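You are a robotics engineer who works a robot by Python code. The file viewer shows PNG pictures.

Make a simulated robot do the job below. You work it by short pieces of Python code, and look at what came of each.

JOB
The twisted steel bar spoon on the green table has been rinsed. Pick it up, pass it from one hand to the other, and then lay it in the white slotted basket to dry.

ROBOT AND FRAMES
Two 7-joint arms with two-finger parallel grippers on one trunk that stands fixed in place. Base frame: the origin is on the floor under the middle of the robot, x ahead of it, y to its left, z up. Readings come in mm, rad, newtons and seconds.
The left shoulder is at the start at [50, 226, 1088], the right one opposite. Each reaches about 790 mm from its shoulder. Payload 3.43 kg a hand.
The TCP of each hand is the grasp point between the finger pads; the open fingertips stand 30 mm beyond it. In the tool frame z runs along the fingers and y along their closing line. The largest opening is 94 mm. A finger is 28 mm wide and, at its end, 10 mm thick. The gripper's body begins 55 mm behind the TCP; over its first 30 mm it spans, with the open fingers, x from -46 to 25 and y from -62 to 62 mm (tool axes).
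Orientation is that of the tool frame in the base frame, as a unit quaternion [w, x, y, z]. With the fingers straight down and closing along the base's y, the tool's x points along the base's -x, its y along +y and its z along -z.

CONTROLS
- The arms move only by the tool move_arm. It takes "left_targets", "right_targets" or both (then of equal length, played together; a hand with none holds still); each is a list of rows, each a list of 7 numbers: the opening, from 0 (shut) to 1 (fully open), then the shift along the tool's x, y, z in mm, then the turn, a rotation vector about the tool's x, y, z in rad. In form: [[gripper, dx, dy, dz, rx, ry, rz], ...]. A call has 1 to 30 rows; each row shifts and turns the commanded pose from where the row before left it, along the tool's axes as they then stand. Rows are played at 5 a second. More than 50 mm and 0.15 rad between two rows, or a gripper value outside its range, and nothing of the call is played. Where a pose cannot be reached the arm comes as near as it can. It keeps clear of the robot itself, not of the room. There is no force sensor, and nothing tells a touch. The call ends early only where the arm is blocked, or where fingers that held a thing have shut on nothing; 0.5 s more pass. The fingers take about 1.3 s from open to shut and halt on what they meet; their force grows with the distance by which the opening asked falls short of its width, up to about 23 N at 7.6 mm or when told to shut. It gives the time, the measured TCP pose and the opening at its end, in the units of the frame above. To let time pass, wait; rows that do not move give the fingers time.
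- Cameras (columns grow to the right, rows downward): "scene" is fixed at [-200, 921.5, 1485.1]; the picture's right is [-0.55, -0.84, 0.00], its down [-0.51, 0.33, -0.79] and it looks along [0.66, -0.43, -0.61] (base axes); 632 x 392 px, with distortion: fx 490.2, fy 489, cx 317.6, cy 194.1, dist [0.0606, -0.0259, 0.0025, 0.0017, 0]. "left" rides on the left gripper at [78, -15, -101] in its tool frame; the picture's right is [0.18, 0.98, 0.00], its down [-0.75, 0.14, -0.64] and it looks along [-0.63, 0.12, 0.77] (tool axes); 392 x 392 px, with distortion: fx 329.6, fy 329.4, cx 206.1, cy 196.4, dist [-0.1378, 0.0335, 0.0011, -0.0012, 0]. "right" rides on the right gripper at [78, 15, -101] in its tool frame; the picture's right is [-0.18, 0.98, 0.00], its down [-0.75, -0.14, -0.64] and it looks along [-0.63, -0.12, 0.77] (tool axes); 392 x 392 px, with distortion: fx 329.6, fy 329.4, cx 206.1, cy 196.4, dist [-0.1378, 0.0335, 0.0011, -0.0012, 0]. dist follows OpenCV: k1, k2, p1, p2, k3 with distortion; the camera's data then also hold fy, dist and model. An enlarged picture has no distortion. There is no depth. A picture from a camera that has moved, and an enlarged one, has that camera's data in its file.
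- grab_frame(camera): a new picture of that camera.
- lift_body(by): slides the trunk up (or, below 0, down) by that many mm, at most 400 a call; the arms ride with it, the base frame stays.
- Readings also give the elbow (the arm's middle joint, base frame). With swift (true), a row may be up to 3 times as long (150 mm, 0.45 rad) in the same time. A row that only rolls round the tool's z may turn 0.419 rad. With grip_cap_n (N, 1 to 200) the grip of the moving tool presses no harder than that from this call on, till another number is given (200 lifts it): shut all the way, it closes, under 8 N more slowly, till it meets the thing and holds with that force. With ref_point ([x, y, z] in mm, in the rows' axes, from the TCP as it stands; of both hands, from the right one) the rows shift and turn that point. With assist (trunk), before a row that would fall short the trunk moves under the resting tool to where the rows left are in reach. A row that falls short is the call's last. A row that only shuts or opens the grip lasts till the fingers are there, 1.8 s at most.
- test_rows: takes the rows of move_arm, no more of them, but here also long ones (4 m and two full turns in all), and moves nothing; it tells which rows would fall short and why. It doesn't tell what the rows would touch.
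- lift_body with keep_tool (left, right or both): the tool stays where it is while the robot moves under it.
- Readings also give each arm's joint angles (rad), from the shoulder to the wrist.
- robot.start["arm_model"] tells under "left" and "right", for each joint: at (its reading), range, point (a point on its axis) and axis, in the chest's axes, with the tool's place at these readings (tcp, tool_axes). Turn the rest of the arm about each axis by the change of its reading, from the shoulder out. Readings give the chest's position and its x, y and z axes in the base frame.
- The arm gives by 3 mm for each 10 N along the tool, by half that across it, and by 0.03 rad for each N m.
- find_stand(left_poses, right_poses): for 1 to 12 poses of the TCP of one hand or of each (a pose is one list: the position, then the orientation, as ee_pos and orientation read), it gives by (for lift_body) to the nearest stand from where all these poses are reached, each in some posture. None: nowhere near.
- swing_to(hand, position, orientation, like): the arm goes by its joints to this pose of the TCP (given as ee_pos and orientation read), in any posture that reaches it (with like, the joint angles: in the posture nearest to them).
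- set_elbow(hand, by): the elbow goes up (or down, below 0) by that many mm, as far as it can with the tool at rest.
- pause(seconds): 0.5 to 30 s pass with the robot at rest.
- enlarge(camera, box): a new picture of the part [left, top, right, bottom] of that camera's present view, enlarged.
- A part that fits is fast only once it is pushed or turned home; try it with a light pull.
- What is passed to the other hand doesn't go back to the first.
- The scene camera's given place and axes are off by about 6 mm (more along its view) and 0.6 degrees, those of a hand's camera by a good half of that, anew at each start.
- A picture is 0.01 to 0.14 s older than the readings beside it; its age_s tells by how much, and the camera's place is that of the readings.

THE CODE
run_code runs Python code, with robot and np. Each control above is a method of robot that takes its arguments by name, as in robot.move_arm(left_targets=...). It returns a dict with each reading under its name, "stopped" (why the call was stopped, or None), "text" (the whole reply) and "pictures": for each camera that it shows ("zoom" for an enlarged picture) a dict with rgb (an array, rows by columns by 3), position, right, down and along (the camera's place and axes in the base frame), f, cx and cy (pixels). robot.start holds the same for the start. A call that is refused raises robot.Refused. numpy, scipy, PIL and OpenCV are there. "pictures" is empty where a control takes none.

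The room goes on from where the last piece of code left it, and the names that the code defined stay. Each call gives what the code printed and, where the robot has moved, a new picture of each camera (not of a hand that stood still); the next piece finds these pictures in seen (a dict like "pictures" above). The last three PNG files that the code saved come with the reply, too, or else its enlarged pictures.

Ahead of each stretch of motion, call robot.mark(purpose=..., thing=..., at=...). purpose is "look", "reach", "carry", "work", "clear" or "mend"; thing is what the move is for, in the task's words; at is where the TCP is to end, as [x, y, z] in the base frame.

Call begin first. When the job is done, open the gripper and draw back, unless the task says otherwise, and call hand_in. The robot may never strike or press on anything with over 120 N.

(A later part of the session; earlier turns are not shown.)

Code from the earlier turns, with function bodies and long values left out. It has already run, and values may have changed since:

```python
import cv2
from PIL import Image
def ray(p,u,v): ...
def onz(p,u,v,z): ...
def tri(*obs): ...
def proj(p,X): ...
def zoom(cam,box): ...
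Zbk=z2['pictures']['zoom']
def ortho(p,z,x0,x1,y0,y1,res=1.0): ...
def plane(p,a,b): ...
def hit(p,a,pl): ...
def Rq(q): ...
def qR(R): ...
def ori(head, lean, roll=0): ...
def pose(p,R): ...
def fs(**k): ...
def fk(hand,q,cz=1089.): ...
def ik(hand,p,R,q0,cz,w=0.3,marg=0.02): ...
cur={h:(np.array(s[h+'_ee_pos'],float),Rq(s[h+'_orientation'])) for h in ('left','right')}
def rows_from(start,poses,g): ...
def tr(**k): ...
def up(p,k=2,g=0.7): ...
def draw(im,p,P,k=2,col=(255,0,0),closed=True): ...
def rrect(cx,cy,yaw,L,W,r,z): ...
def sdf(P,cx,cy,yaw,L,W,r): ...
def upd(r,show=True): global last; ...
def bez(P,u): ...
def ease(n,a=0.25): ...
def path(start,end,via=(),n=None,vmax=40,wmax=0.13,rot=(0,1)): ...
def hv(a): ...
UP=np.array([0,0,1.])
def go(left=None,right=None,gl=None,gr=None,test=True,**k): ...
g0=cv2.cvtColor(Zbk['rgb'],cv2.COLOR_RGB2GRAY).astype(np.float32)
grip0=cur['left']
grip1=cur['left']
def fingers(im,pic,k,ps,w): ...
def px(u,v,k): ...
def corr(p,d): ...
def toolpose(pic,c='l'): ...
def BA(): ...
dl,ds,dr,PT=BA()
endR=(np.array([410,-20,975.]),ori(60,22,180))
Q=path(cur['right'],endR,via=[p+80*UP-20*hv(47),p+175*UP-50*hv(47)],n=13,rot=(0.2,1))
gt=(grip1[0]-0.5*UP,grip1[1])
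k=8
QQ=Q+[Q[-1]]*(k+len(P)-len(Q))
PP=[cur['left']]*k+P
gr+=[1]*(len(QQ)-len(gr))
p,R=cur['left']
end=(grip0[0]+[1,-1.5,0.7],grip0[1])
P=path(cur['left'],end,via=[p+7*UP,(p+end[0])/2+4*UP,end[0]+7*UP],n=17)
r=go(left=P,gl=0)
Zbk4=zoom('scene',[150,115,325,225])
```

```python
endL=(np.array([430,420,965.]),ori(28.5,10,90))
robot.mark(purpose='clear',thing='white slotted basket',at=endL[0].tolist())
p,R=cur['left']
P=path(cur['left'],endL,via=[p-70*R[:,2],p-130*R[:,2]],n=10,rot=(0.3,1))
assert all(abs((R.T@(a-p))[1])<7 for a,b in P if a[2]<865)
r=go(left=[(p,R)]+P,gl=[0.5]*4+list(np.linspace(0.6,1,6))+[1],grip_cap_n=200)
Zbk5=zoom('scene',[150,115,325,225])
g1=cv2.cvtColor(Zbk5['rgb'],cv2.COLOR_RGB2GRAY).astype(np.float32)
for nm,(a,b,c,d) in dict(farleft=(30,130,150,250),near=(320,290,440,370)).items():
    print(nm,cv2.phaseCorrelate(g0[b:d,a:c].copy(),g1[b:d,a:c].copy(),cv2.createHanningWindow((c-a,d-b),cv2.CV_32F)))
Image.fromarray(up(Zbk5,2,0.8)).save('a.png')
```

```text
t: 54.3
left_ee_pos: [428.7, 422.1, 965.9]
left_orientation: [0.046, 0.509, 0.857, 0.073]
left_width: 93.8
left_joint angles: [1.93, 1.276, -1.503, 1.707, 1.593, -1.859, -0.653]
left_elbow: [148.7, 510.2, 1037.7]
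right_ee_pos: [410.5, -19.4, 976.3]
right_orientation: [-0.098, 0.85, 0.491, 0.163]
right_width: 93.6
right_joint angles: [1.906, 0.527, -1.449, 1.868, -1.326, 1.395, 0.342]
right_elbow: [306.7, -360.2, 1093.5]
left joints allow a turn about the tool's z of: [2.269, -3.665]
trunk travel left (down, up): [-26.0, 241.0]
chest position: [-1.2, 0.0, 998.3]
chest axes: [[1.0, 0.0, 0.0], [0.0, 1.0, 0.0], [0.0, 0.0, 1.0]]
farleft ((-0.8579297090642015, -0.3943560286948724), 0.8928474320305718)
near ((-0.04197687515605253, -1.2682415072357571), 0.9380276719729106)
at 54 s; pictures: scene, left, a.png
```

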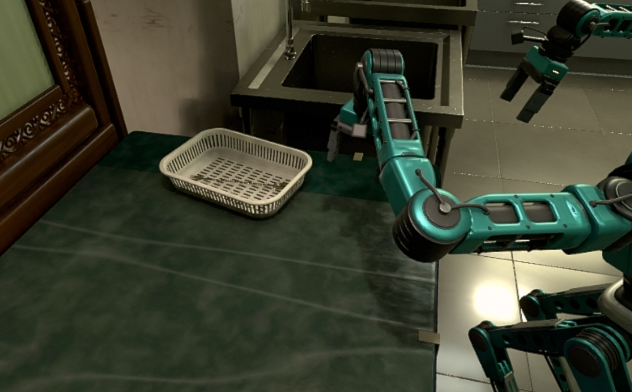

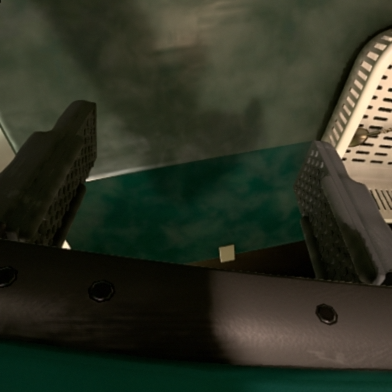

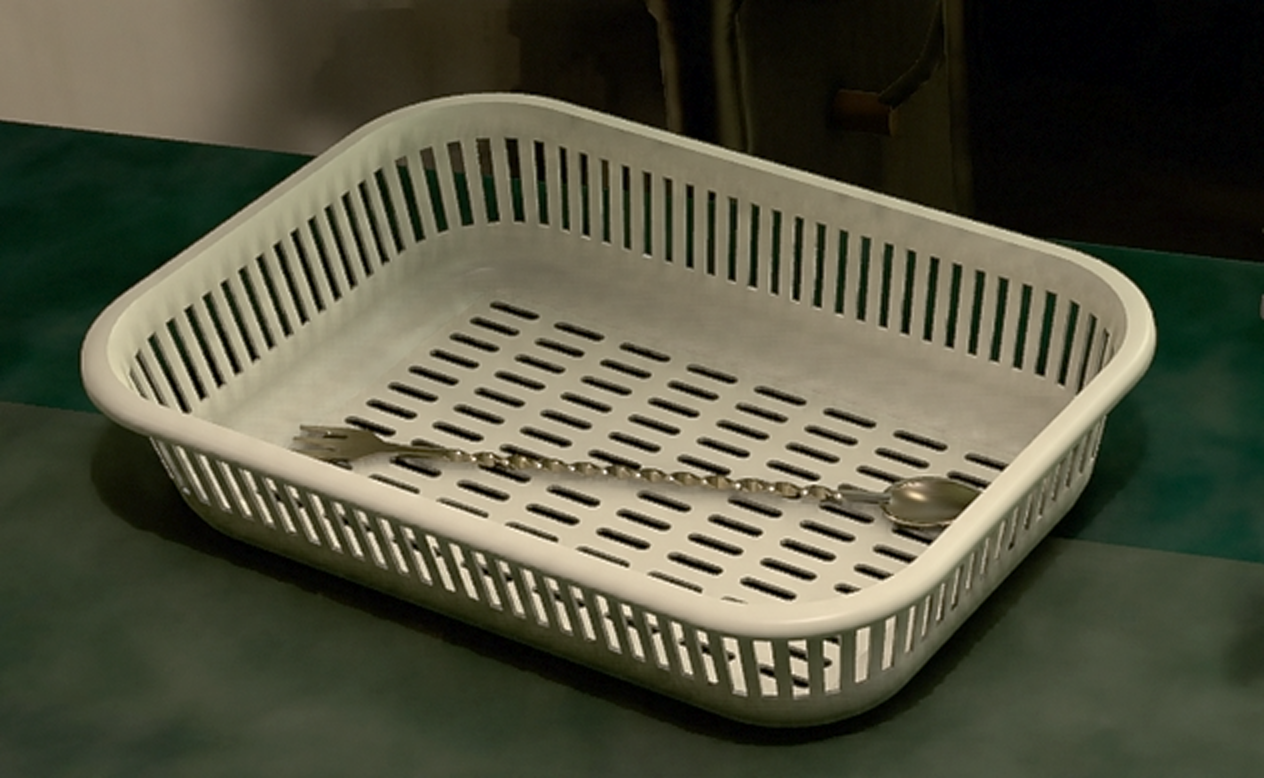

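```python
a=zoom('scene',[325,135,395,178]);b=zoom('left',[195,222,259,286])
print(onz(seen['scene'],358,156,751),onz(seen['left'],227,253,751))
print(sdf(np.array([onz(corr(seen['left'],dl),u,v,751) for u,v in [(219,247),(233,245)]]),566,285,29,288,186,39))
```

```text
[685.64411679 212.13949261 751.        ] [691.65290738 213.5173446  751.        ]
[13.3210284   9.19675627]
at 54 s; pictures: 215_zoom.png, 216_zoom.png
```

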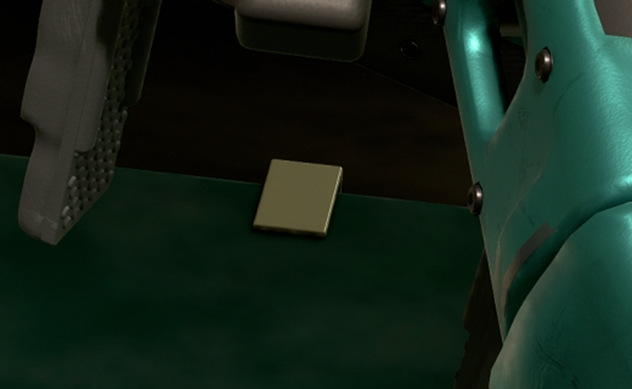

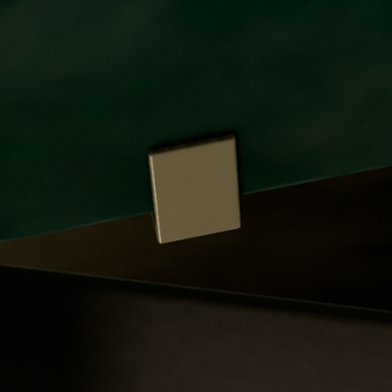

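Request:
hand_in()

```text
Handed in.
```

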